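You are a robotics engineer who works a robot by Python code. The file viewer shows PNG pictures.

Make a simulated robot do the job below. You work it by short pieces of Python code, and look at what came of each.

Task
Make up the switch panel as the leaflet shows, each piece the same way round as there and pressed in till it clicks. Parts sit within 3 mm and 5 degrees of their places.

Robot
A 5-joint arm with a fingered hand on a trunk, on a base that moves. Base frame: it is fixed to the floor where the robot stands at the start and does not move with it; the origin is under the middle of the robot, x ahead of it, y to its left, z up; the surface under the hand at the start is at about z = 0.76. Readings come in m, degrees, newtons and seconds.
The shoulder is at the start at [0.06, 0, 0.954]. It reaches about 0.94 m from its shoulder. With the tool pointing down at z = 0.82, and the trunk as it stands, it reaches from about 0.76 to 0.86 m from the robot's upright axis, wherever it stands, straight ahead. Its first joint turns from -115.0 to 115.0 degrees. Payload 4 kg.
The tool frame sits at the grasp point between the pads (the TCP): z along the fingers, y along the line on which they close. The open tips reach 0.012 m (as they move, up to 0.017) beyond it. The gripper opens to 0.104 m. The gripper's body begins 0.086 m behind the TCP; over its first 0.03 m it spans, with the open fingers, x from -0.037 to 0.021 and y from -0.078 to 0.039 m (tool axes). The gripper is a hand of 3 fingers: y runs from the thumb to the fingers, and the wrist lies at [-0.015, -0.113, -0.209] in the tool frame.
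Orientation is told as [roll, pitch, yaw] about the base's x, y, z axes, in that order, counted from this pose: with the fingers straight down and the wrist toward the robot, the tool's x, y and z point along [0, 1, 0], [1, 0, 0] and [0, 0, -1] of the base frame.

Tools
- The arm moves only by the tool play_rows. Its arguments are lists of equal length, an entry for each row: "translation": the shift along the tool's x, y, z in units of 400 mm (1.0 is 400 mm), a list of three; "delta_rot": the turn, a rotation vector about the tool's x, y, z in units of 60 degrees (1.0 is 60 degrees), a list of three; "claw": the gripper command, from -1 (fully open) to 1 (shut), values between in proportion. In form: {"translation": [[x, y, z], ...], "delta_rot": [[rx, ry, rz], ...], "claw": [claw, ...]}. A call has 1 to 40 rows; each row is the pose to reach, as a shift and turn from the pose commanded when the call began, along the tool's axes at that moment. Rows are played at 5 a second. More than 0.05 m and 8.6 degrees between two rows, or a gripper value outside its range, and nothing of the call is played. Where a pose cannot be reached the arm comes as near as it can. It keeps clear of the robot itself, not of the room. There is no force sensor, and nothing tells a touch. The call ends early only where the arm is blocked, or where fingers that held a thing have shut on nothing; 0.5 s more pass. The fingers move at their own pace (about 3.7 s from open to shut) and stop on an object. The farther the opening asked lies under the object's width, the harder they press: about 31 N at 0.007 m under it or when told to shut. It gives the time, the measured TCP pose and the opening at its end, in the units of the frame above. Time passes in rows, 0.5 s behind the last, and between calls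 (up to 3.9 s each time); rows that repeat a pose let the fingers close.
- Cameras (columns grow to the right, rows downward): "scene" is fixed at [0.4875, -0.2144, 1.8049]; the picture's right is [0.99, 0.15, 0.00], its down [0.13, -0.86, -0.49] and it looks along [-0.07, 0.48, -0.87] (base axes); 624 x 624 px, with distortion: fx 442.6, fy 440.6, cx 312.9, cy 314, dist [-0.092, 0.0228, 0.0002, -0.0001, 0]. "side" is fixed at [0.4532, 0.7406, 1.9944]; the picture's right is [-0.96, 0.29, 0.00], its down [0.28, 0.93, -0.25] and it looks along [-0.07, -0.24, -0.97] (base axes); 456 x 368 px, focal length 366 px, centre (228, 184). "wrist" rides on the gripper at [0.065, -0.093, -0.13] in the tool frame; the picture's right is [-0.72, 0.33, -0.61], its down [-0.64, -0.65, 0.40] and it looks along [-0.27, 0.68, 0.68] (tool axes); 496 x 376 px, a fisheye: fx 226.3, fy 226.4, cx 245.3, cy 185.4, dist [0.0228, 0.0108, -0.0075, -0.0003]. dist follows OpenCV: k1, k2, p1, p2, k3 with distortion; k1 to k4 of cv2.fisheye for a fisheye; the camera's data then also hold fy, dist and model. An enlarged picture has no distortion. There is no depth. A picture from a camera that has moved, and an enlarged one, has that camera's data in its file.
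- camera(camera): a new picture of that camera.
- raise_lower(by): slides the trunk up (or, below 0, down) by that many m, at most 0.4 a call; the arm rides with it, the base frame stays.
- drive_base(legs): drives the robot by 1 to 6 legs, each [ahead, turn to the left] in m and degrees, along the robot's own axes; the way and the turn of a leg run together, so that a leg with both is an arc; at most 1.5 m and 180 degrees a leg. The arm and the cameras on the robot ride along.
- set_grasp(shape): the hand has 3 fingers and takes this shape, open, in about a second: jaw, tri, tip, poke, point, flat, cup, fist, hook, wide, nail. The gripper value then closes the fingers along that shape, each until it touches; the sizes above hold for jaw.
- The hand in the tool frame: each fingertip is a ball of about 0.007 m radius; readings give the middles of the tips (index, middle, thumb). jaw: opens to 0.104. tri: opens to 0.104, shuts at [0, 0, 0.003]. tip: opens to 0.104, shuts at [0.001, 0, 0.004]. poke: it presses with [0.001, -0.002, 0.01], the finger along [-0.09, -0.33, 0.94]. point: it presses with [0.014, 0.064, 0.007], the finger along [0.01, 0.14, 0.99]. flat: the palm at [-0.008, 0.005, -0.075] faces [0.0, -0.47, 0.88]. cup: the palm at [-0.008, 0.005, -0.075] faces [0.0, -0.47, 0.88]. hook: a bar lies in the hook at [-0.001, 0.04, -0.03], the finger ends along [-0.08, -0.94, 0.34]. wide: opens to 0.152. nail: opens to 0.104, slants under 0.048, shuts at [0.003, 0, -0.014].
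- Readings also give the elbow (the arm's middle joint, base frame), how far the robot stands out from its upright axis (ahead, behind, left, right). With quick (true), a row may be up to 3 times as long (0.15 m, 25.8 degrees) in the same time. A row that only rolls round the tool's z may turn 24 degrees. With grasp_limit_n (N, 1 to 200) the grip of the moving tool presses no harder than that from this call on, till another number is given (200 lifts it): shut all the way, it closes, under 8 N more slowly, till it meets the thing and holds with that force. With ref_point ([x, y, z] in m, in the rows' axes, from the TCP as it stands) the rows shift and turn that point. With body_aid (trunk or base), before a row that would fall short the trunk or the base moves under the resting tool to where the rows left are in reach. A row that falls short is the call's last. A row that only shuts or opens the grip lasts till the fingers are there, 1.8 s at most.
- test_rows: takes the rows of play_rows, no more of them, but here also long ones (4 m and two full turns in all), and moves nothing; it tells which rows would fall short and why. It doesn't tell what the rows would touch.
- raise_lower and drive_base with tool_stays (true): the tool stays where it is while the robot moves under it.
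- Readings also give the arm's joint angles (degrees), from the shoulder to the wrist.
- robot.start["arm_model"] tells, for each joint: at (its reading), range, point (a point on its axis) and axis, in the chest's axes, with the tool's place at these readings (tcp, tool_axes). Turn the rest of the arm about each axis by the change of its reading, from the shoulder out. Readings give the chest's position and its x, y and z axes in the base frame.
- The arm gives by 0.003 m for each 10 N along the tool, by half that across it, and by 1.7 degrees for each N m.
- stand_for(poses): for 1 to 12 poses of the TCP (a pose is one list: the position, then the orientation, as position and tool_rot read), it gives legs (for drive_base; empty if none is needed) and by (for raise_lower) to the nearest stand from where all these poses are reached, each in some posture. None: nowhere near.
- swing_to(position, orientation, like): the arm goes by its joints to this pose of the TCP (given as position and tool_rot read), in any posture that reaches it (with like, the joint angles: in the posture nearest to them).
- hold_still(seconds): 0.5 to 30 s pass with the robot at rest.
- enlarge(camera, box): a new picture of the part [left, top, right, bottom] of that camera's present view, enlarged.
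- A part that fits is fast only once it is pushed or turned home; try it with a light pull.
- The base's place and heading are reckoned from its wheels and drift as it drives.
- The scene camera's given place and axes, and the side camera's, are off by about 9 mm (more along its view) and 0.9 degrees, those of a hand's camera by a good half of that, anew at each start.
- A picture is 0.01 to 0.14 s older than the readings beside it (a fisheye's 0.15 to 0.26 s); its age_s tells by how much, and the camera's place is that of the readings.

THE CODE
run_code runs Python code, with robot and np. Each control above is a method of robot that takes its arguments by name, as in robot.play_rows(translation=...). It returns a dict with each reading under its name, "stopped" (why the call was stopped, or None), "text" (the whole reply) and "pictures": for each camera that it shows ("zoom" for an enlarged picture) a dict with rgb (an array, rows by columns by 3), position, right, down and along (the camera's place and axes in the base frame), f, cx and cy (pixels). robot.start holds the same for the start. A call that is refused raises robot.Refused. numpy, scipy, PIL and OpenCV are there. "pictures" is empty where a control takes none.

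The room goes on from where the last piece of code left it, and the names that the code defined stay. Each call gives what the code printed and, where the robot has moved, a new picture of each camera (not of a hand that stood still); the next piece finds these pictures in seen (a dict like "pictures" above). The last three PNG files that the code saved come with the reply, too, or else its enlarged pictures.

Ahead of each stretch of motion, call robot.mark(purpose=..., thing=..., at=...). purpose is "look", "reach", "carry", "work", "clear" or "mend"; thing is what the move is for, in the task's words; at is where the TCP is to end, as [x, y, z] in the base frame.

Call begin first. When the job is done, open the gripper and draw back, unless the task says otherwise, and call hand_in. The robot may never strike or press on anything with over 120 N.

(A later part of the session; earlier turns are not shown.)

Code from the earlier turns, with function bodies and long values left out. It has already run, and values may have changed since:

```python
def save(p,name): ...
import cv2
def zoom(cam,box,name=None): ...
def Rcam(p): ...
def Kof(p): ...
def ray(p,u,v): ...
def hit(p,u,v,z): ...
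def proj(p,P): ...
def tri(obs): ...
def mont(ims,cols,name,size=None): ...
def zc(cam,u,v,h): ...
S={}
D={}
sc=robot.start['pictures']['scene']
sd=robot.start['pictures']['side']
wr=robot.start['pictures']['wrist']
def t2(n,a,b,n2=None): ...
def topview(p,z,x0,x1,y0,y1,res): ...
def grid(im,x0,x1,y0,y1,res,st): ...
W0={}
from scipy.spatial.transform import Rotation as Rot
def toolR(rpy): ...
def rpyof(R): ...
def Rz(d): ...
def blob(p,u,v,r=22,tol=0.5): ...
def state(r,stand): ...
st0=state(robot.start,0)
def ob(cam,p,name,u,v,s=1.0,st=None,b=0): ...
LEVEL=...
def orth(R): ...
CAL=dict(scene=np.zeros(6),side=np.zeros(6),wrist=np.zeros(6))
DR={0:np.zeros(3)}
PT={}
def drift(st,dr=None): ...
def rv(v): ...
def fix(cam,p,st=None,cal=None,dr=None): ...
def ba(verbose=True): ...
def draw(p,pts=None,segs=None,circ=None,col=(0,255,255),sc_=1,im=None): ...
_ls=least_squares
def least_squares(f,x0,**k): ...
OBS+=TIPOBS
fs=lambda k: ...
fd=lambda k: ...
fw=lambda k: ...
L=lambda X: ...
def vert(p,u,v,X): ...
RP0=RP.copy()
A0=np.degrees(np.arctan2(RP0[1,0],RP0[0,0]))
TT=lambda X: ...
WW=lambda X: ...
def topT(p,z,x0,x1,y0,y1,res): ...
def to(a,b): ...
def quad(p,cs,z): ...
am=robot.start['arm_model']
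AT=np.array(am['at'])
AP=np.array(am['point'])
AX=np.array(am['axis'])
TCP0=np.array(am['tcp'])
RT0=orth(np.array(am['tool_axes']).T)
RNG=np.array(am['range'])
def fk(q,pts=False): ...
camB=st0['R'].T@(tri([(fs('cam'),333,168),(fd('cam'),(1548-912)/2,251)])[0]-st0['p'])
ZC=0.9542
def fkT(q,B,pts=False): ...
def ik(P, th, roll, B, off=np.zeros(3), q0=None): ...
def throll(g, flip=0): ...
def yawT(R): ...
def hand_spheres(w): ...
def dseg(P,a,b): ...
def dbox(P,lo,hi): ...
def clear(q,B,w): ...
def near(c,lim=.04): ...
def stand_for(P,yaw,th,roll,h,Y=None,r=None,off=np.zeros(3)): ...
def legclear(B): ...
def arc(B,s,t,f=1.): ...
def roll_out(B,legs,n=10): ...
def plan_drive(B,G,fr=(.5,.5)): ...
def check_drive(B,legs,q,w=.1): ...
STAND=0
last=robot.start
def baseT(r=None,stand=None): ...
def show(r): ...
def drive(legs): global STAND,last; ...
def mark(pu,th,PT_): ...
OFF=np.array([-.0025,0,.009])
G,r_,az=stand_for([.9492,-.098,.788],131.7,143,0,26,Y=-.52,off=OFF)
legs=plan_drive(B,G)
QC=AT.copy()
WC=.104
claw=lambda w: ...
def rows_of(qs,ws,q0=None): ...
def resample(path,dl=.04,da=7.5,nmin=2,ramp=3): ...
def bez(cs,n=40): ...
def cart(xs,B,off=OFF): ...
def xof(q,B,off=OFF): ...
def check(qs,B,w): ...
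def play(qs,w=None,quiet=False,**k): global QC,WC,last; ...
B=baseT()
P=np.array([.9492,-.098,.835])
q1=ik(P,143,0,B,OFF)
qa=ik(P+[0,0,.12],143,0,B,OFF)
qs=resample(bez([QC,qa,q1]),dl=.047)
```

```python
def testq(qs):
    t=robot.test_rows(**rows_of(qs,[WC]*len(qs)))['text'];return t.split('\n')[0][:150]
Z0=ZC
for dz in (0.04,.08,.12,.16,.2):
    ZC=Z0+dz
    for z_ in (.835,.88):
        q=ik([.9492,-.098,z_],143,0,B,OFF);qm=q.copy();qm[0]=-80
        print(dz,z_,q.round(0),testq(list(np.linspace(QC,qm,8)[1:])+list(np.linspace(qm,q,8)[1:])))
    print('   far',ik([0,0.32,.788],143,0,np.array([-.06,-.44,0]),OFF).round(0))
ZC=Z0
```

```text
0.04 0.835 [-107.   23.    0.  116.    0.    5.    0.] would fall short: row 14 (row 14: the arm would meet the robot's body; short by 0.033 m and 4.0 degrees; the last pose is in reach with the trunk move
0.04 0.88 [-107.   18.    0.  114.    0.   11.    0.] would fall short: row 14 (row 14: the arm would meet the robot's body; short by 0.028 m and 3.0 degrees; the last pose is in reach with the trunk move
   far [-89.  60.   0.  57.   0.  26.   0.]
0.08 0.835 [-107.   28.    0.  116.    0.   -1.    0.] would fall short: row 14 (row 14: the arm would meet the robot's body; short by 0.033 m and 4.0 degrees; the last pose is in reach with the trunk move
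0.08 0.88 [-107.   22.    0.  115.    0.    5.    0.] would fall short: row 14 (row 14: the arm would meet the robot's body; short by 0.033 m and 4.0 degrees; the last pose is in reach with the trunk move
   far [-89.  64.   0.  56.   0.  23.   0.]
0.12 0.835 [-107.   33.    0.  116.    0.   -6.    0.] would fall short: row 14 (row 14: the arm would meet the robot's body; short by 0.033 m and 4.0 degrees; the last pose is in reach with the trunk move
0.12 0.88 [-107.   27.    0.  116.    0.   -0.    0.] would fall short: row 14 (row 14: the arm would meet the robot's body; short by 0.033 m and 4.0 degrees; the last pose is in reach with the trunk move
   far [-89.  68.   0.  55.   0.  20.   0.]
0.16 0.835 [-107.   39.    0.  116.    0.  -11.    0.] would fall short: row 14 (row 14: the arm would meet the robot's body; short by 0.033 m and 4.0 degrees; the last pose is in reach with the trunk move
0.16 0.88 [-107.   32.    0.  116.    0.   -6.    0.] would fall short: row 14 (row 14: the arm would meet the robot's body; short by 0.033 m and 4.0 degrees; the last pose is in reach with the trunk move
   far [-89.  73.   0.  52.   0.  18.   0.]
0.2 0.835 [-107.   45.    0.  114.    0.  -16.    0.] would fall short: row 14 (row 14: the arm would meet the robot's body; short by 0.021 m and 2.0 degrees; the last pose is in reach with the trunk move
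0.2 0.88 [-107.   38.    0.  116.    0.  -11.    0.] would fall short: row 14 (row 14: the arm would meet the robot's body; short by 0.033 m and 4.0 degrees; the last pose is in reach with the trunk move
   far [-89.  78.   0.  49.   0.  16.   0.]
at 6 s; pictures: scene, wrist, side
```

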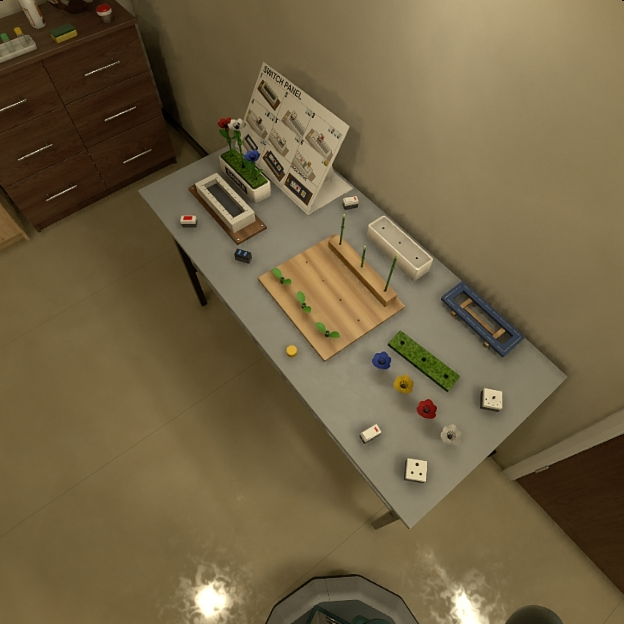

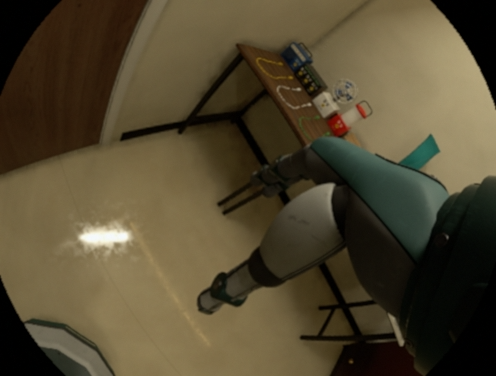

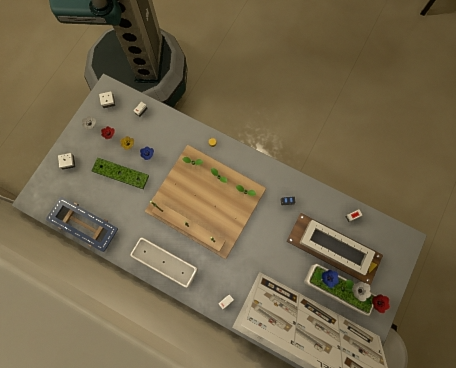

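```python
q1=ik([.9492,-.098,.845],143,0,B,OFF);qa=ik([.9492,-.098,.95],143,0,B,OFF);q1[0]=-90;qa[0]=-70
qs=resample(bez([QC,qa,q1]),dl=.047);check(qs,B,.07)
mark('reach','socket',fkT(q1,B)[0]);play(qs,.064)
def cur(): return state(last,STAND)
def toolW(st):
    Rd,td=drift(st);return Rd@st['p']+td,Rd@st['R']
def toolT(st=None):
    p,R=toolW(st or cur());return TT(p),RP0.T@R
def look(cam,PT_,h):
    full=robot.camera(camera=cam)['pictures'][cam]
    u,v=proj(fix(cam,full,cur()),WW(PT_))[0];return zc(cam,u,v,h)
st1=cur();print(toolT()[0],fkT(QC,baseT())[0])
W1=dict(sock=look('wrist',TT(PT['sockA']),30),dim=look('wrist',TT(PT['dim3']),30))
p_,R_=toolT();hp=p_+R_@[-.01,-.01,-.09]
Hs=look('scene',hp,36);Hd=look('side',hp,30)
mont([W1['sock']['rgb'],W1['dim']['rgb'],Hs['rgb'],Hd['rgb']],2,'a.png')
```

```text
21 rows; clearance {} joint margin [ 22.  19.  33.  79. 172.]
{'stopped': None, 'time_s': 10.9, 'position': [0.8558, -0.0223, 0.853], 'tool_rot': [0.0, 0.0, 71.9], 'gripper_width': 0.0651, 'fingertips': [[0.0053, 0.0391, 0.0039], [-0.011, 0.0387, 0.0042], [0.0006, -0.0408, 0.0037]], 'joint angles': [-90.1, 17.4, 0.0, 113.6, 0.0, 12.0, 0.0], 'robot x, y, heading': [0.6424, -0.5251, -18.3], 'chest position': [0.6417, -0.5237, 0.9533]}
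[ 1.0751 -0.0042  0.853 ] [ 1.0761 -0.0059  0.854 ]
at 11 s; pictures: scene, wrist, side, a.png
```

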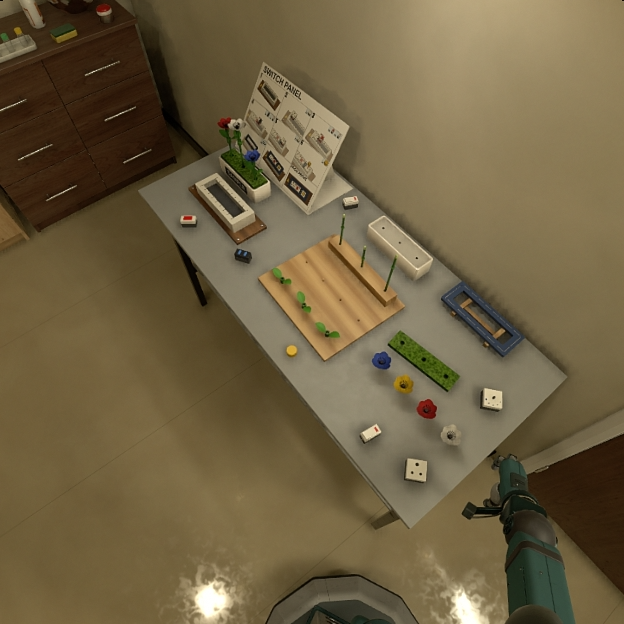

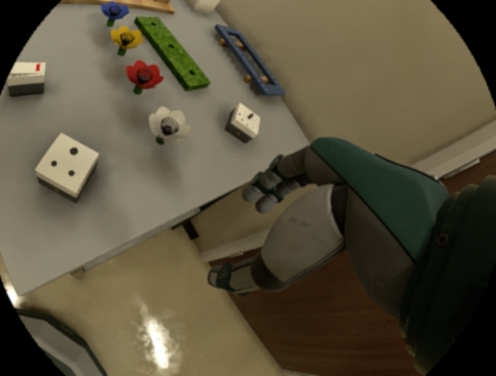

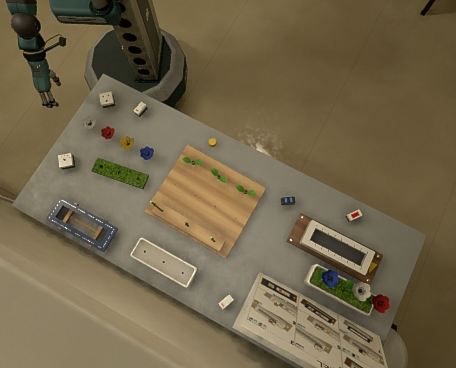

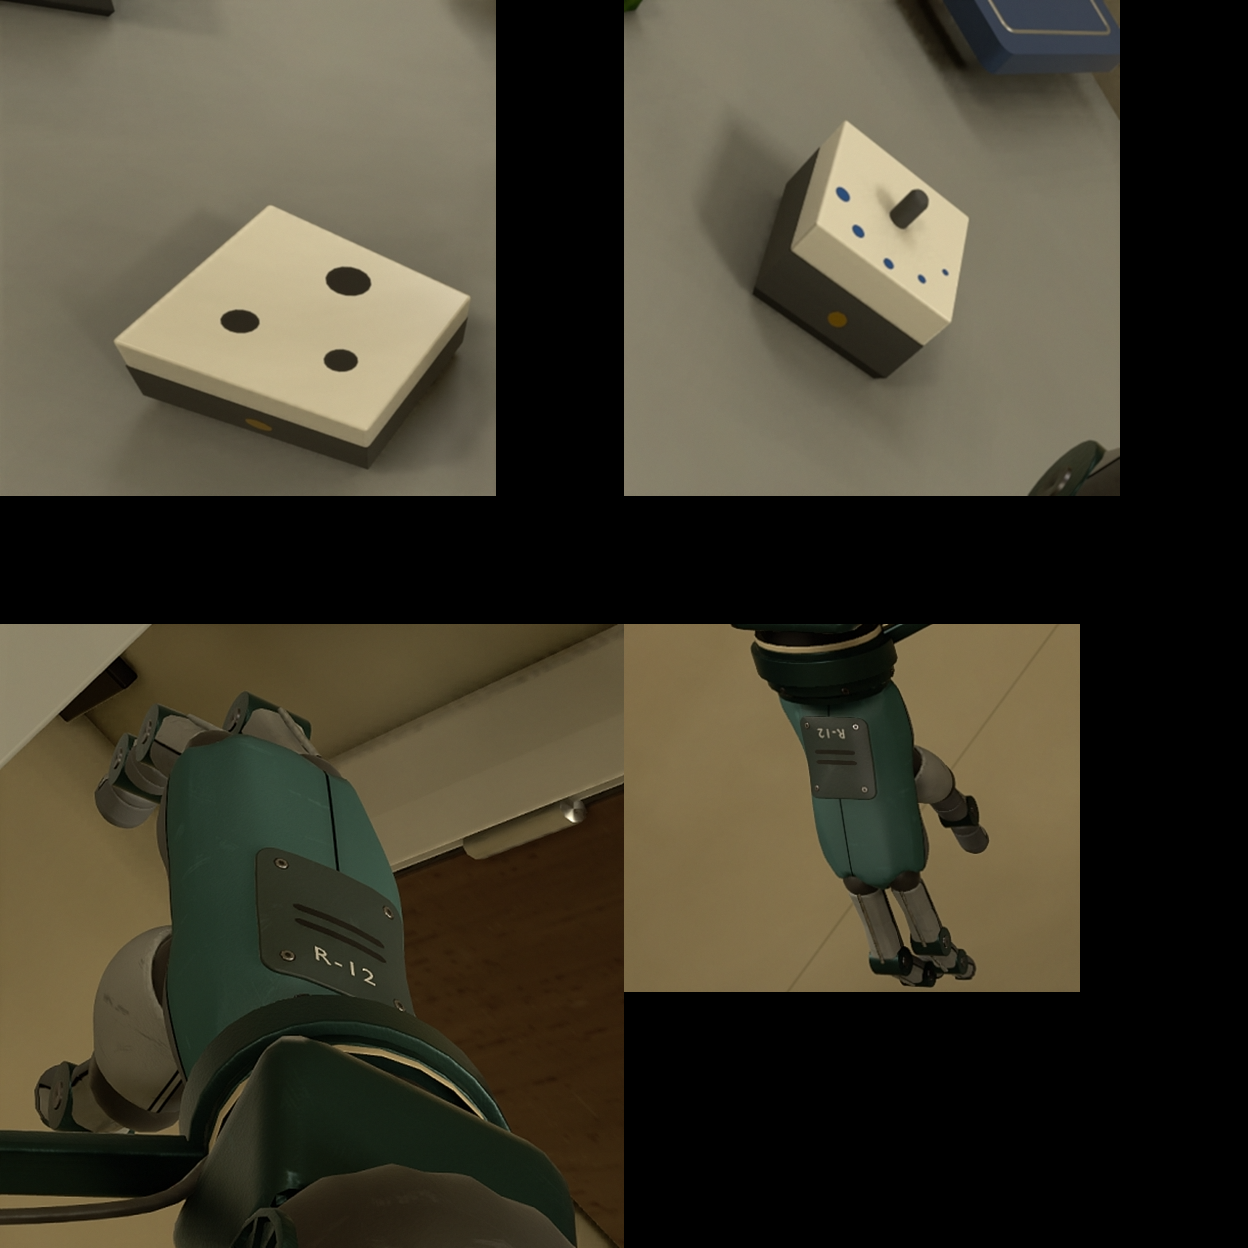

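```python
OFF=np.array([-.0025,0,.004])
ST=[st0,st1]
for s in ST: s['e']=np.zeros(6)
def toolW(st,dr=None,e=None):
    e=st.get('e',np.zeros(6)) if e is None else e
    Rd,td=drift(st,dr);return Rd@(st['p']+e[:3])+td,Rd@rv(e[3:])@st['R']
# nominal wrist mount in the tool frame, averaged over states
def mount(p,st): return st['R'].T@(p['position']-st['p']),st['R'].T@orth(Rcam(p).T)
m0,m1=mount(wr,st0),mount(W1['sock'],st1);print(m0[0],m1[0],np.degrees(Rot.from_matrix(m0[1].T@m1[1]).as_rotvec()))
MP=np.array([.065,-.093,-.130]);MR=orth(m0[1]+m1[1])
def fix(cam,p,st=None,cal=None,dr=None,e=None):
    c=(cal or CAL)[cam]
    if cam=='wrist':
        tp,tR=toolW(st,dr,e);R=tR@MR;o=tp+tR@MP
    else: R,o=CAMN[cam]
    o=o+R@c[:3];R=R@rv(c[3:]);q=dict(p);q.update(position=o,right=R[:,0],down=R[:,1],along=R[:,2]);return q
CAMN=dict(scene=(orth(Rcam(sc).T),sc['position']),side=(orth(Rcam(sd).T),sd['position']))
def ba(verbose=True):
    cnt={}
    for o in OBS: cnt[o['n']]=cnt.get(o['n'],0)+1
    names=sorted(n for n in cnt if not n.startswith('tip') and (cnt[n]>1 or any(n in l for l,_ in LEVEL)))
    for n in names:
        if n not in PT: PT[n]=tri([(fix(o['cam'],o['p'],o['st']),o['u'],o['v']) for o in OBS if o['n']==n])[0]
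    sts=sorted({s['stand'] for s in ST}-{0});use=[o for o in OBS if o['n'] in names or o['n'].startswith('tip')]
    x0=np.concatenate([CAL['scene'],CAL['side'],CAL['wrist']]+[DR[k] for k in sts]+[s['e'] for s in ST]+[PT[n] for n in names])
    b1=18+3*len(sts);b2=b1+6*len(ST);ni={n:i for i,n in enumerate(names)};si={id(s):i for i,s in enumerate(ST)}
    def un(x):
        dr={0:np.zeros(3)};dr.update({k:x[18+3*i:21+3*i] for i,k in enumerate(sts)})
        return dict(scene=x[:6],side=x[6:12],wrist=x[12:18]),dr,x[b1:b2].reshape(-1,6),x[b2:].reshape(-1,3)
    grp={}
    for o in use: grp.setdefault((o['cam'],id(o['st']),o['p']['f'],o['p']['cx'],o['p']['cy'],o['n'][:3] if o['n'].startswith('tip') else o['n'].startswith('h_')),[]).append(o)
    order=[o for g in grp.values() for o in g]
    G_=[(g[0],k[-1],[int(o['n'][3]) if k[-1]=='tip' else ni[o['n']] for o in g],np.array([[o['u'],o['v']] for o in g]),np.array([[o['s']] for o in g])) for k,g in grp.items()]
    LV=[([ni[n] for n in l if n in ni],s) for l,s in LEVEL]
    def f(x):
        cal,dr,E,pt=un(x);r=[]
        for o,kind,idx,uv,sg in G_:
            st=o['st'];e=E[si[id(st)]] if st is not None else None
            X=st['tips'][idx] if kind=='tip' else pt[idx]
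            if kind: tp,tR=toolW(st,dr,e);X=X@tR.T+tp
            r.append(((proj(fix(o['cam'],o['p'],st,cal,dr,e),X)-uv)/sg).ravel())
        for idx,s in LV: zz=pt[idx,2];r.append((zz-zz.mean())/s)
        for k,m in (('scene',1),('side',1),('wrist',.55)): r.append(cal[k]/(m*np.array([.005,.005,.009,.009,.009,.009])))
        for k in sts: r.append(dr[k]/.1)
        r.append((E/np.array([.0006]*3+[.0015]*3)).ravel())
        return np.concatenate(r)
    s=_ls(f,x0,method='lm',x_scale=1e-3)
    cal,dr,E,pt=un(s.x);CAL.update(cal);DR.update(dr);PT.update({n:pt[i] for n,i in ni.items()})
    for st,e in zip(ST,E): st['e']=e
    res=s.fun[:2*len(order)].reshape(-1,2)
    if verbose:
        print('rms',np.sqrt((res**2).mean()),[(o['n'],o['cam'],r.round(1).tolist()) for o,r in zip(order,res) if np.abs(r).max()>2])
        sdv=np.sqrt(np.diag(np.linalg.inv(s.jac.T@s.jac)))
        for i,k in enumerate(cal): print(k,(cal[k][:3]*1e3).round(1),np.degrees(cal[k][3:]).round(2),'sd',(sdv[6*i:6*i+3]*1e3).round(1),np.degrees(sdv[6*i+3:6*i+6]).round(2))
        for k in sts: print('drift',k,(dr[k][:2]*1e3).round(1),np.degrees(dr[k][2]).round(2))
        print('pose noise',np.hstack([E[:,:3]*1e3,np.degrees(E[:,3:])]).round(2))
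for n,a in [('sockA',(348,281)),('sockB',(239.5,321)),('sockC',(340.5,360))]: ob('wrist',W1['sock'],n,*a,s=.7,st=st1,b=36)
for n,a in [('dim5',(842.5,194)),('dim4',(858.5,231)),('dim3',(888.5,263.5)),('dim2',(921.5,279)),('dim1',(945,272))]: ob('wrist',W1['dim'],n,a[0]-624,a[1],s=.5,st=st1,b=12 if n!='dim1' else 8)
for n,a,b in [('h_s1',(288,956),(855.5,727)),('h_s2',(281.5,863),(864.5,789.5)),('h_s3',(388.5,912.5),(817.5,787.5)),('h_s4',(400,1005.5),(807.5,724.5))]:
    ob('scene',Hs,n,a[0],a[1]-624,st=st1);ob('side',Hd,n,b[0]-624,b[1]-624,st=st1)
ob('scene',S['sw2'],'sw2r',370,266,.5,b=48)
ba()
for n in ['F0','N8','sockA','h_s1','h_s3']: print(n,PT[n])
print('pitch',np.linalg.norm(PT['F8']-PT['F0'])/8);zt=PT['sockA'][2]
print('sock',quad(fs('sock'),[(212,167),(437,208),(426,444),(193,401)],zt));print(baseT())
```

```text
[ 0.0653 -0.0932 -0.1315] [ 0.065  -0.0926 -0.1313] [-0.0916  0.1194  0.2121]
rms 0.2883048753903623 []
scene [ 0.7 -6.1 -7. ] [0.4  0.71 0.61] sd [1.2 1.4 3. ] [0.04 0.1  0.16]
side [-1.8 -2.7  0.4] [ 0.52 -0.18 -0.32] sd [2.5 2.  4.1] [0.04 0.06 0.18]
wrist [ 0.3 -2.2 -1.3] [-0.24 -0.39 -0.56] sd [0.7 0.7 1. ] [0.14 0.13 0.14]
drift 1 [-14.4  -2. ] -0.95
pose noise [[-0.01 -0.02 -0.66  0.1   0.07  0.02]
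 [-0.   -0.    0.58 -0.02 -0.12 -0.  ]]
F0 [0.0427 0.8195 0.8085]
N8 [0.1327 0.6543 0.8085]
sockA [0.7016 0.0099 0.7908]
h_s1 [ 0.0034 -0.024  -0.1326]
h_s3 [-0.0211  0.0015 -0.1148]
pitch 0.022485886454975408
sock (array([ 0.9499, -0.0976,  0.7908]), np.float64(131.42), np.float64(131.84), np.float64(0.04462696850460859), np.float64(0.04454209798244402))
[ 1.265  -0.5245 25.0936]
at 11 s; pictures: none, as the robot has not moved
```

```python
def yaw_at(P,th,ro,B,off=None): off=OFF if off is None else off; q=ik(P,th,ro,B,off);return yawT(fkT(q,B)[1])
from scipy.optimize import brentq
B=baseT();Ps=np.array([.9499,-.0976,.786])
s_=brentq(lambda s:yaw_at(Ps,143,0,arc(B,s,16.5))-131.6,-.1,.1);print(s_)
legs=[[round(s_,4),16.5]];check_drive(B,legs,QC,.064)
DRIVES=[]
mark('reach','socket',fkT(QC,arc(B,*legs[0]))[0]);drive(legs)
def snap():
    s=cur();s['e']=np.zeros(6);return s
def look(cam,PT_,h,st=None):
    full=dict(scene=sc,side=sd,wrist=wr)[cam]
    u,v=proj(fix(cam,full,st or cur()),WW(PT_))[0];return zc(cam,u,v,h)
st2=snap()
W2=dict(sock=look('wrist',[.95,-.0976,.785],50),sw2=look('wrist',TT(PT['sw2r']),30),dim=look('wrist',TT(PT['dim3']),30))
p_,R_=toolT();hp=p_+R_@[-.01,-.01,-.07]
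Hs=look('scene',hp,44);Hd=look('side',hp,34)
mont([W2['sock']['rgb'],W2['sw2']['rgb'],W2['dim']['rgb'],Hs['rgb'],Hd['rgb']],3,'a.png')
```

```text
0.00045529628212151365
legs [[0.0005, 16.5]] end [ 1.2654 -0.5242 41.5936] leg clr 0.128 Y -0.524 -0.524 tcpY max -0.014 {'heads': 0.023}
{'stopped': None, 'time_s': 12.3, 'position': [0.708, 0.0178, 0.8535], 'tool_rot': [0.1, 0.0, 87.9], 'gripper_width': 0.0651, 'fingertips': [[0.0053, 0.0391, 0.0039], [-0.011, 0.0387, 0.0042], [0.0006, -0.0408, 0.0037]], 'joint angles': [-90.2, 17.4, 0.0, 113.5, 0.0, 12.1, 0.1], 'robot x, y, heading': [0.6459, -0.5203, -1.9], 'chest position': [0.6423, -0.5236, 0.9533]}
base T [ 1.2642 -0.5186 41.4936]
at 12 s; pictures: scene, wrist, side, a.png
```

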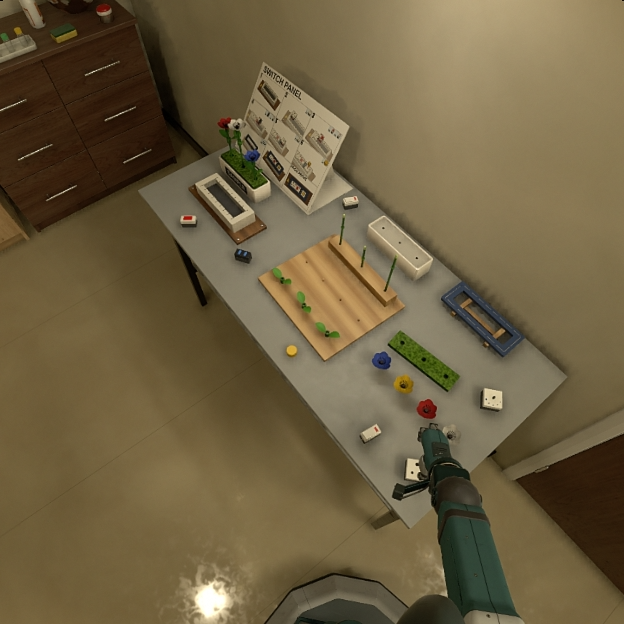

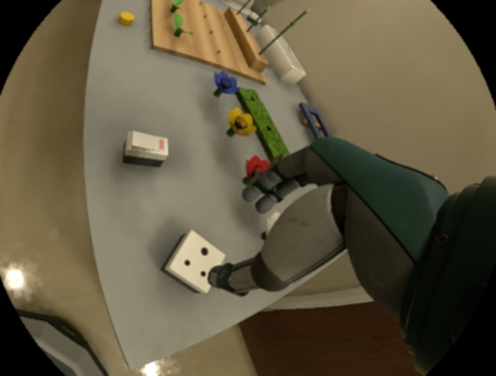

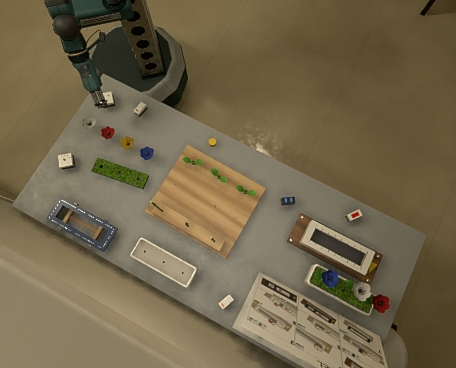

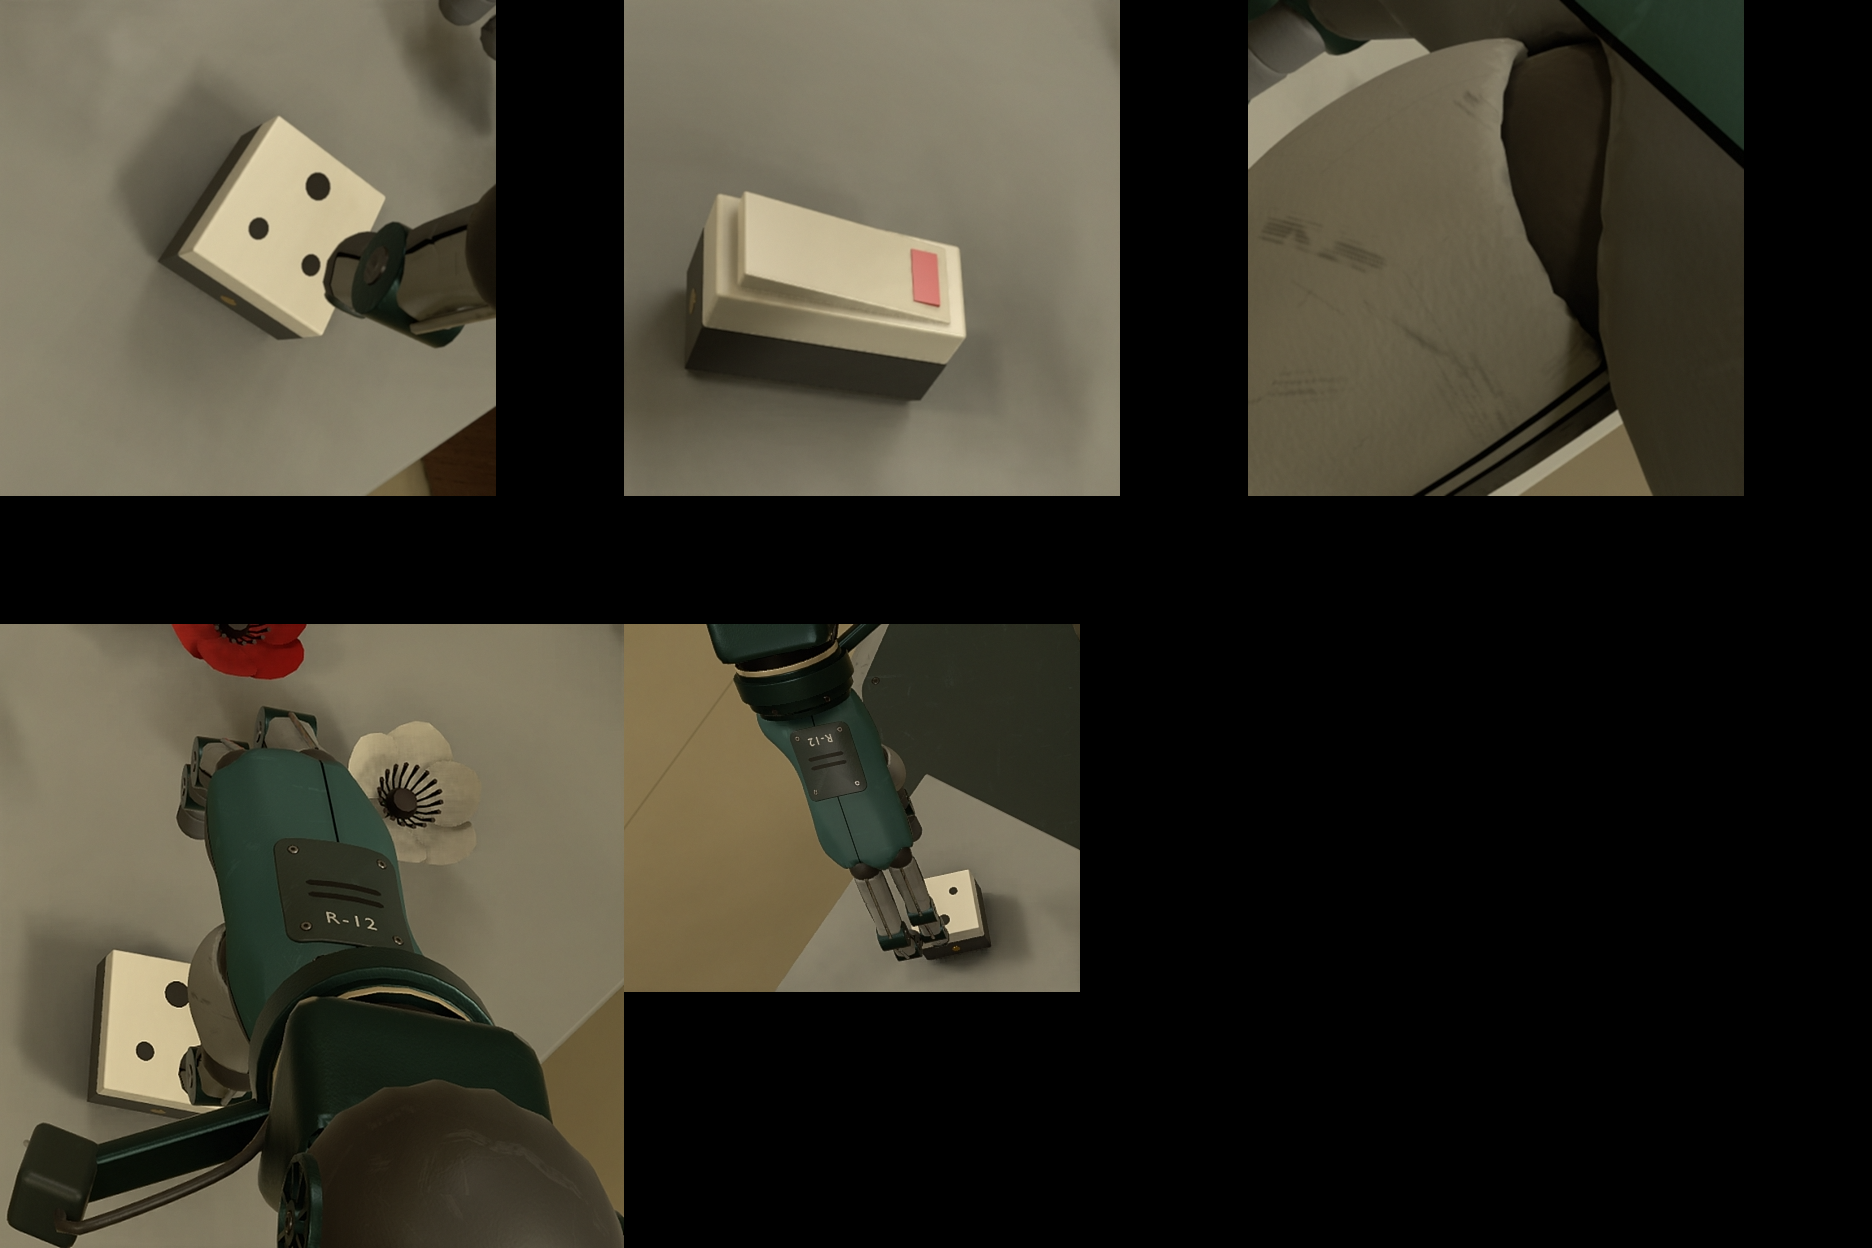

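```python
def baseT(st=None):
    st=st or cur();Rd,td=drift(st);c=Rd@st['chest']+td;x=Rd@st['cax'][0]
    return np.array([*TT(c)[:2],np.degrees(np.arctan2(x[1],x[0]))-A0])
ST.append(st2)
for n,a in [('sockA',(318,186)),('sockB',(258.5,228.5)),('sockC',(310.5,265))]: ob('wrist',W2['sock'],n,*a,s=.5,st=st2,b=20 if n!='sockC' else 13)
ob('wrist',W2['sw2'],'sw2r',925.5-624,278,.7,st=st2)
for n,a,b in [('h_s1',(306,926),(839.5,729.5)),('h_s2',(293.5,849),(857,783)),('h_s3',(382,864),(815.5,792.5)),('h_s4',(398,940.5),(797.5,739))]:
    ob('scene',Hs,n,a[0],a[1]-624,st=st2);ob('side',Hd,n,b[0]-624,b[1]-624,st=st2)
ba()
print('pitch',np.linalg.norm(PT['F8']-PT['F0'])/8);zt=PT['sockA'][2]
sq=quad(fs('sock'),[(212,167),(437,208),(426,444),(193,401)],zt);print(sq)
a_=TT(PT['sockA'])-TT((PT['sockB']+PT['sockC'])/2);print(np.degrees(np.arctan2(a_[1],a_[0])))
B=baseT();p_,R_=toolT(st2);pf,Rf=fkT(QC,B);print(B,p_,p_-pf,np.degrees(Rot.from_matrix(R_@Rf.T).as_rotvec()),yaw_at(sq[0],143,0,B))
```

```text
rms 0.30733085966379925 []
scene [ 0.7 -5.8 -6.3] [0.4  0.71 0.6 ] sd [1.2 1.4 2.9] [0.04 0.1  0.16]
side [-2.  -3.5  1.4] [ 0.51 -0.19 -0.32] sd [2.5 1.9 3.9] [0.04 0.06 0.18]
wrist [ 0.  -2.1 -1.4] [-0.22 -0.34 -0.55] sd [0.6 0.7 1. ] [0.14 0.12 0.14]
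drift 1 [-15.1  -1.8] -0.99
drift 2 [-11.4  -3.5] -0.25
pose noise [[-0.01 -0.   -0.57  0.05  0.08  0.02]
 [-0.   -0.    0.68 -0.02 -0.17 -0.  ]
 [-0.   -0.   -0.19  0.01  0.1  -0.  ]]
pitch 0.022460549456242967
(array([ 0.9499, -0.0977,  0.7913]), np.float64(131.42), np.float64(131.84), np.float64(0.04457659033075406), np.float64(0.04449191640488457))
131.74344036243687
[ 1.2671 -0.5224 41.8787] [ 0.9375 -0.0879  0.8533] [-0.0009  0.0007 -0.0007] [-0.1333  0.1488  0.1208] 131.87716858655693
at 12 s; pictures: none, as the robot has not moved
```

```python
def sync(st=None):
    global B,E
    st=st or cur();B=baseT(st);p_,R_=toolT(st);pf,Rf=fkT(QC,B);E=p_-pf
def X5(P,th=143,ro=0): return np.array([*(np.array(P)-E),th,ro])
def up(x,d): return x+np.array([0,0,d,0,0])
def path(cs,n=24,**k): return resample(cart(bez([xof(QC,B,OFF)]+list(cs),n),B,OFF),**k)
sync(st2)
g=X5([.9499,-.0977,zt-.005])
qs=path([up(g,.035),g],dl=.02);check(qs,B,.064)
mark('reach','socket',g[:3]+[0,0,.004]);play(qs)
play([QC],0.0,grasp_limit_n=15)
st3=snap();Wg=look('wrist',[.95,-.0976,.785],62);Sg=look('scene',[.95,-.0976,.785],30);Dg=look('side',[.95,-.0976,.785],20)
mont([Wg['rgb'],Sg['rgb'],Dg['rgb']],3,'a.png')
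```

```text
6 rows; clearance {'heads': 0.032} joint margin [ 22.  35.  28. 104. 172.]
{'stopped': None, 'time_s': 14.0, 'position': [0.7066, 0.0028, 0.789], 'tool_rot': [0.1, 0.0, 87.9], 'gripper_width': 0.0651, 'fingertips': [[0.0053, 0.0391, 0.0039], [-0.011, 0.0387, 0.0042], [0.0006, -0.0408, 0.0037]], 'joint angles': [-90.3, 22.4, 0.0, 118.9, 0.0, 1.6, 0.2], 'robot x, y, heading': [0.6458, -0.5203, -2.0], 'chest position': [0.6421, -0.5236, 0.9533]}
{'stopped': None, 'time_s': 15.6, 'position': [0.7081, 0.0025, 0.7906], 'tool_rot': [0.1, 0.0, 87.9], 'gripper_width': 0.0386, 'fingertips': [[0.0065, 0.025, 0.0038], [-0.0116, 0.0252, 0.0046], [0.0001, -0.0296, 0.0034]], 'joint angles': [-90.2, 22.5, 0.0, 118.9, 0.0, 1.6, 0.2], 'robot x, y, heading': [0.6458, -0.5203, -2.0], 'chest position': [0.6422, -0.5236, 0.9533]}
at 16 s; pictures: scene, wrist, side, a.png
```

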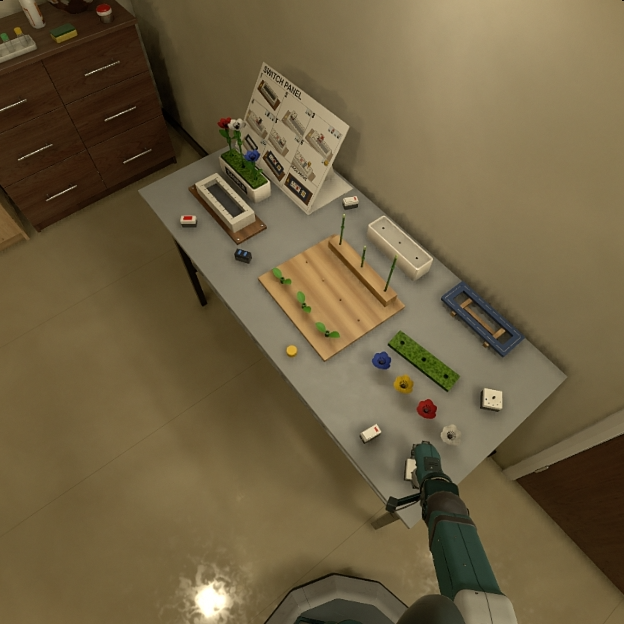

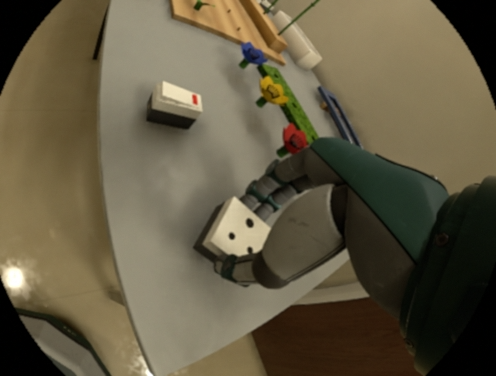

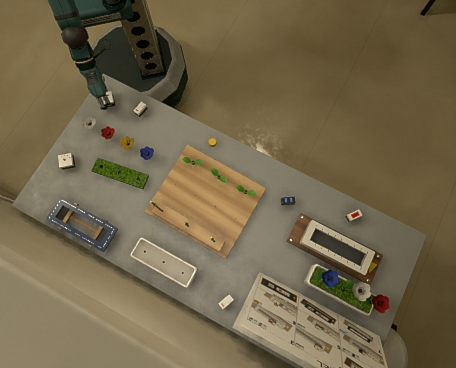

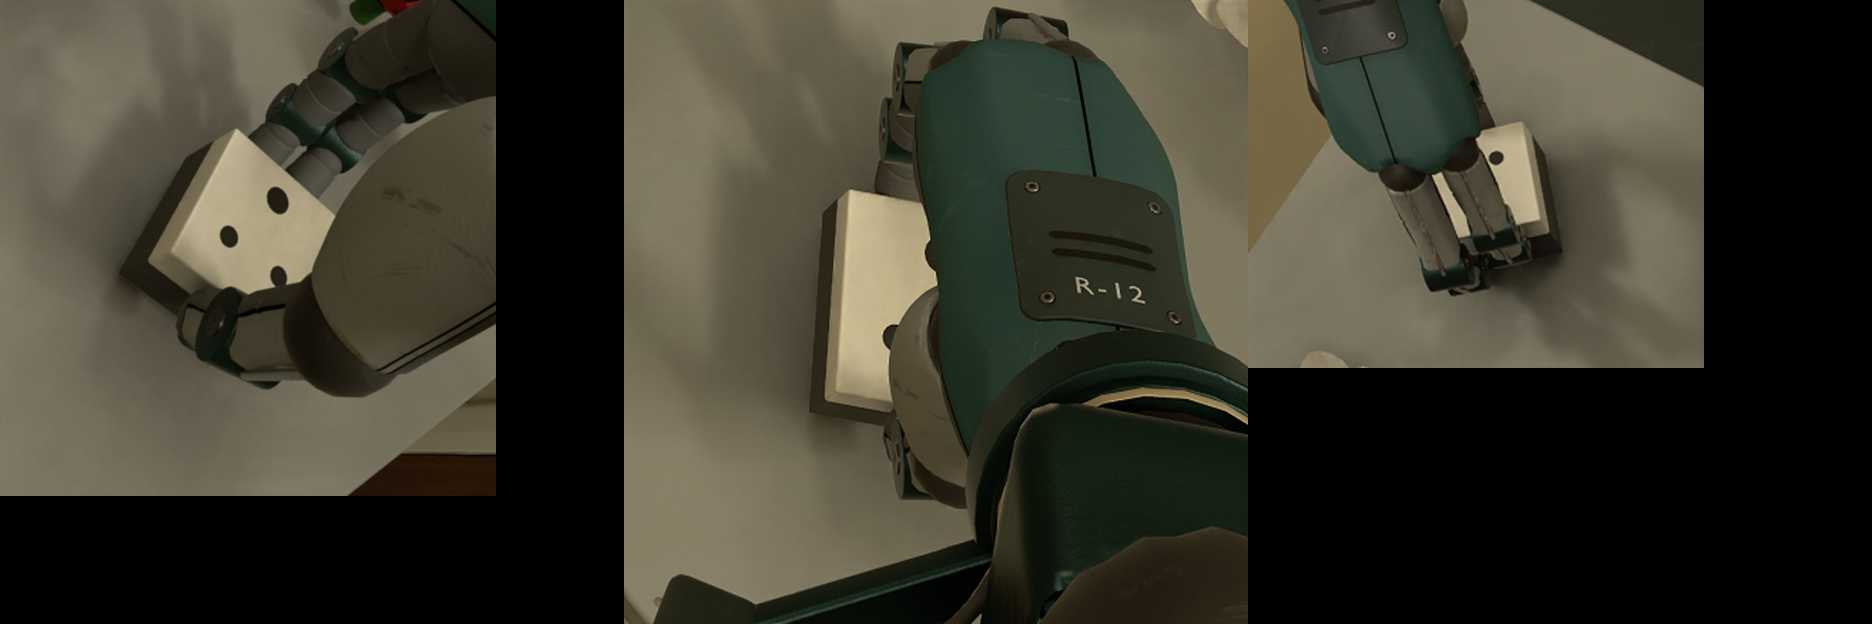

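```python
def camT(cam,p,st=None):
    q=fix(cam,p,st);q.update(position=TT(q['position']),right=q['right']@RP0,down=q['down']@RP0,along=q['along']@RP0,cam=cam);return q
def box_edges(w,l,z0,z1,rho,which='tvb'):
    # axis ends a,b, the two face normals, radius
    o=[];hx,hy=w/2-rho,l/2-rho;X,Y,Z=np.eye(3)
    for s in(-1,1):
        for c,zz,nz in(('t',z1-rho,Z),('b',z0+rho,-Z)):
            if c in which:
                o.append((np.array([-hx,s*hy,zz]),np.array([hx,s*hy,zz]),s*Y,nz,rho));o.append((np.array([s*hx,-hy,zz]),np.array([s*hx,hy,zz]),s*X,nz,rho))
        if 'v' in which:
            for t in(-1,1): o.append((np.array([s*hx,t*hy,z0]),np.array([s*hx,t*hy,z1]),s*X,t*Y,rho))
    return o
def samples(edges,circles,cam_o,step=.0012):
    Pn=[];Tn=[];In=[]
    for k,(a,b,n1,n2,rho) in enumerate(edges):
        Ln=np.linalg.norm(b-a);t=(b-a)/Ln;v=cam_o-(a+b)/2;v-=t*(v@t);v/=np.linalg.norm(v);f1,f2=v@n1,v@n2
        if max(f1,f2)<.12 or (abs(min(f1,f2))<.06): continue
        m=(n1+n2)/np.linalg.norm(n1+n2)
        if min(f1,f2)>0: d=m;wt=.4 if n1@n2<.5 else 1
        else: d=np.cross(t,v);d*=np.sign(d@m);wt=1
        mg=min(.0015,Ln*.2)
        for s in np.linspace(mg,Ln-mg,int(np.clip(Ln/step,3,60))): Pn.append((k,s/Ln,d));Tn.append(t);In.append(wt)
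    for k,(c,r,n) in enumerate(circles):
        v=cam_o-c
        if v@n/np.linalg.norm(v)<.2: continue
        e1=np.array([1.,0,0]);e2=np.cross(n,e1)
        for a in np.linspace(0,2*np.pi,int(np.clip(r*2*np.pi/.0008,10,60)),endpoint=False): d=np.cos(a)*e1+np.sin(a)*e2;Pn.append((-1-k,0,d));Tn.append(np.cross(n,d));In.append(1)
    return Pn,np.array(Tn),np.array(In)
def spts(Pn,edges,circles): return np.array([edges[k][0]*(1-s)+edges[k][1]*s+d*edges[k][4] if k>=0 else circles[-1-k][0]+d*circles[-1-k][1] for k,s,d in Pn])
def occl(X,o,sph):
    if sph is None: return np.zeros(len(X),bool)
    c,r=sph;d=o-X;Ln=np.linalg.norm(d,axis=1);d/=Ln[:,None];t=np.clip(((c[None]-X[:,None])*d[:,None]).sum(2),0,(Ln-.04)[:,None])
    return (np.linalg.norm(X[:,None]+t[...,None]*d[:,None]-c[None],axis=2)<r).any(1)
def occl_box(X,o,boxes):
    m=np.zeros(len(X),bool)
    for (p,R,lo,hi) in boxes:
        a=(X-p)@R;d=(o-p)@R-a;t1=(np.array(lo)-a)/(d+1e-12);t2=(np.array(hi)-a)/(d+1e-12);tn=np.minimum(t1,t2).max(1);tf=np.maximum(t1,t2).min(1);m|=(tf>np.maximum(tn,0.004))
    return m
def hand_occ(st):
    p,R=toolT(st);t=st['tips'];w=(t[0,1]+t[1,1])/2-t[2,1]-.014;c,r=hand_spheres(w);c=c[:17].copy();r=r[:17].copy();c[:3]=t;r[:3]=.008
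    ex=[(c[0]+c[3])/2,(c[1]+c[4])/2,(c[2]+c[9])/2,(c[3]+c[5])/2,(c[4]+c[6])/2,(c[9]+c[10])/2,(c[10]+c[11])/2,(c[5]+c[7])/2,(c[6]+c[8])/2]
    c=np.vstack([c,ex]);r=np.concatenate([r*np.where(np.arange(17)>2,.8,1),[.008]*5+[.009,.012,.01,.01]]);return c@R.T+p,r
def search(v,uv,nn,k,sig=1.):
    if 'sm' not in v: v['sm']=cv2.GaussianBlur(v['rgb'].astype(np.float32),(0,0),sig)
    ts=np.arange(-k-1,k+1.01,.5);tt=np.stack([-nn[:,1],nn[:,0]],1);pr=0
    for dt in(-2,0,2):
        g=(uv[:,None]+ts[None,:,None]*nn[:,None]+dt*tt[:,None]-.5).astype(np.float32);pr=pr+cv2.remap(v['sm'],g[...,0],g[...,1],cv2.INTER_LINEAR,borderMode=cv2.BORDER_REPLICATE)/3
    gr=np.linalg.norm(pr[:,2:]-pr[:,:-2],axis=2);t=ts[1:-1];pk=np.zeros_like(gr);pk[:,1:-1]=np.where((gr[:,1:-1]>=gr[:,2:])&(gr[:,1:-1]>=gr[:,:-2]),gr[:,1:-1],0)
    i=(pk*np.exp(-.5*(t/(k*.8))**2)).argmax(1).clip(1,len(t)-2);a=np.arange(len(i));y0,y1,y2=gr[a,i-1],gr[a,i],gr[a,i+1]
    return t[i]+.5*np.clip(.5*(y0-y2)/(y0-2*y1+y2-1e-9),-1,1),pk[a,i]
def fit(model,p0,R0_,views,dims=None,free=(0,1,2,3,4,5),fitdims=(),ks=(14,9,5,3,2.5),name=None,boxes=(),prior=(.01,.2),gmin=4):
    p=np.array(p0,float);R=R0_.copy();dims=dict(dims or {});free=list(free)
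    for k in ks:
        ed,ci=model(dims);M=[]
        for v in views:
            Pn,Tn,wt=samples(ed,ci,(v['position']-p)@R);X=spts(Pn,ed,ci)@R.T+p;uv=proj(v,X);t=proj(v,X+1e-4*Tn@R.T)-uv;t/=np.linalg.norm(t,axis=1)[:,None];nn=np.stack([t[:,1],-t[:,0]],1)
            h,w=v['rgb'].shape[:2];d,g=search(v,uv,nn,k)
            ok=(uv.min(1)>4)&(uv[:,0]<w-4)&(uv[:,1]<h-4)&(g>gmin)&~occl(X,v['position'],v.get('occ'))&~occl_box(X,v['position'],boxes)
            if ok.any(): M.append((v,[x for x,o in zip(Pn,ok) if o],(uv+d[:,None]*nn)[ok],nn[ok],(wt*np.minimum(1,g/15))[ok]))
        loc=[spts(m[1],ed,ci) for m in M]
        def un(x):
            y=np.zeros(6);y[free]=x[:len(free)];dd=dict(dims);dd.update({n:dims[n]+x[len(free)+i] for i,n in enumerate(fitdims)});return p+y[:3],rv(y[3:])@R,dd
        def f(x):
            pp,RR,dd=un(x);lo=[spts(m[1],*model(dd)) for m in M] if fitdims else loc
            return np.concatenate([((proj(v,l@RR.T+pp)-q)*nn).sum(1)*w for (v,_,q,nn,w),l in zip(M,lo)]+[(pp-p0)/prior[0],Rot.from_matrix(RR@R0_.T).as_rotvec()/prior[1],x[len(free):]/.01])
        s=_ls(f,np.zeros(len(free)+len(fitdims)),loss='cauchy',f_scale=max(k/5,.5),x_scale=1e-3,diff_step=None);p,R,dims=un(s.x)
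    r=s.fun[:-6-len(fitdims)];sd_=.7*np.sqrt(np.diag(np.linalg.pinv(s.jac.T@s.jac)))
    info=dict(n=[len(m[1]) for m in M],inl=round(float((np.abs(r)<1).mean()),2),med=round(float(np.median(np.abs(r))),2),sd=(sd_*1e3).round(2).tolist())
    if name: mont([overlay(v,[(model,dims,p,R)],[m[2] for m in M if m[0] is v]) for v in views],3,name)
    return p,R,dims,info
def overlay(v,objs,found=()):
    im=np.clip(v['rgb']*1.25,0,255).astype(np.uint8)
    for q in found:
        for u in q: im[int(np.clip(u[1],0,im.shape[0]-1)),int(np.clip(u[0],0,im.shape[1]-1))]=(255,0,0)
    for model,dims,p,R in objs:
        ed,ci=model(dims);Pn,_,_=samples(ed,ci,(v['position']-p)@R)
        for u in proj(v,spts(Pn,ed,ci)@R.T+p):
            if np.abs(u).max()<5000: cv2.circle(im,(int((u[0]-.5)*16),int((u[1]-.5)*16)),12,(0,255,255),-1,cv2.LINE_AA,4)
    return im
Zv=np.array([0,0,1.])
def m_box(d): return box_edges(d['w'],d['l'],-d['hc'],0,d['rho'])+box_edges(d['w']-d['dw'],d['l']-d['dl'],-d['h'],-d['hc'],d['rb'],'vb')
def m_sock(d): return m_box(d),[(np.array([0,d['ya'],0]),d['ra'],Zv),(np.array([-d['xb'],d['yb'],0]),d['rs'],Zv),(np.array([d['xb'],d['yb'],0]),d['rs'],Zv)]
DS=dict(w=.0446,l=.0446,hc=.011,h=.028,rho=.0007,rb=.0003,dw=.0003,dl=.0003,ya=.011,ra=.0042,xb=.0095,yb=-.009,rs=.003)
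V=[camT('scene',S['sock']),camT('side',D['sock']),camT('wrist',W0['sock'],st0),camT('wrist',W1['sock'],st1),dict(camT('wrist',W2['sock'],st2),occ=hand_occ(st2))]
ps,Rs,DS,info=fit(m_sock,sq[0],Rz(41.6),V,DS,free=(0,1,2,5),fitdims=('w','l','hc','h','rho','dw','dl','ya','ra','xb','yb','rs'),ks=(6,4,3,2.5),name='a.png')
ang=lambda R:Rot.from_matrix(R).as_euler('xyz',degrees=True).round(2)
print(ps,ang(Rs),{k:round(float(v)*1e3,2) for k,v in DS.items()},info)
oc=hand_occ(st3);V=[dict(camT(c,p,st3),occ=oc) for c,p in(('wrist',Wg),('scene',Sg),('side',Dg))]
p2,R2,_,info=fit(m_sock,ps,Rs,V[1:],DS,name='b.png');print(p2,ang(R2),info)
p2,R2,_,info=fit(m_sock,ps,Rs,V[:1],DS,name='c.png');print(p2,ang(R2),info)
```

```text
[ 0.9499 -0.0976  0.7913] [ 0.    0.   41.75] {'w': 44.57, 'l': 44.75, 'hc': 12.25, 'h': 27.73, 'rho': 1.1, 'rb': 0.3, 'dw': -0.23, 'dl': 0.14, 'ya': 11.46, 'ra': 4.11, 'xb': 9.45, 'yb': -8.46, 'rs': 2.92} {'n': [424, 405, 383, 395, 393], 'inl': 0.95, 'med': 0.19, 'sd': [0.01, 0.01, 0.03, 0.6, 0.05, 0.06, 0.08, 0.12, 0.1, 0.07, 0.08, 0.03, 0.02, 0.02, 0.03, 0.02]}
[ 0.9505 -0.0982  0.7918] [-0.08  1.02 42.02] {'n': [192, 206], 'inl': 0.99, 'med': 0.18, 'sd': [0.03, 0.05, 0.12, 3.86, 3.31, 1.51]}
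[ 0.9514 -0.0988  0.7921] [-0.14  0.82 42.06] {'n': [250], 'inl': 1.0, 'med': 0.09, 'sd': [0.04, 0.12, 0.17, 2.27, 2.75, 1.82]}
at 16 s; pictures: a.png, b.png, c.png
```

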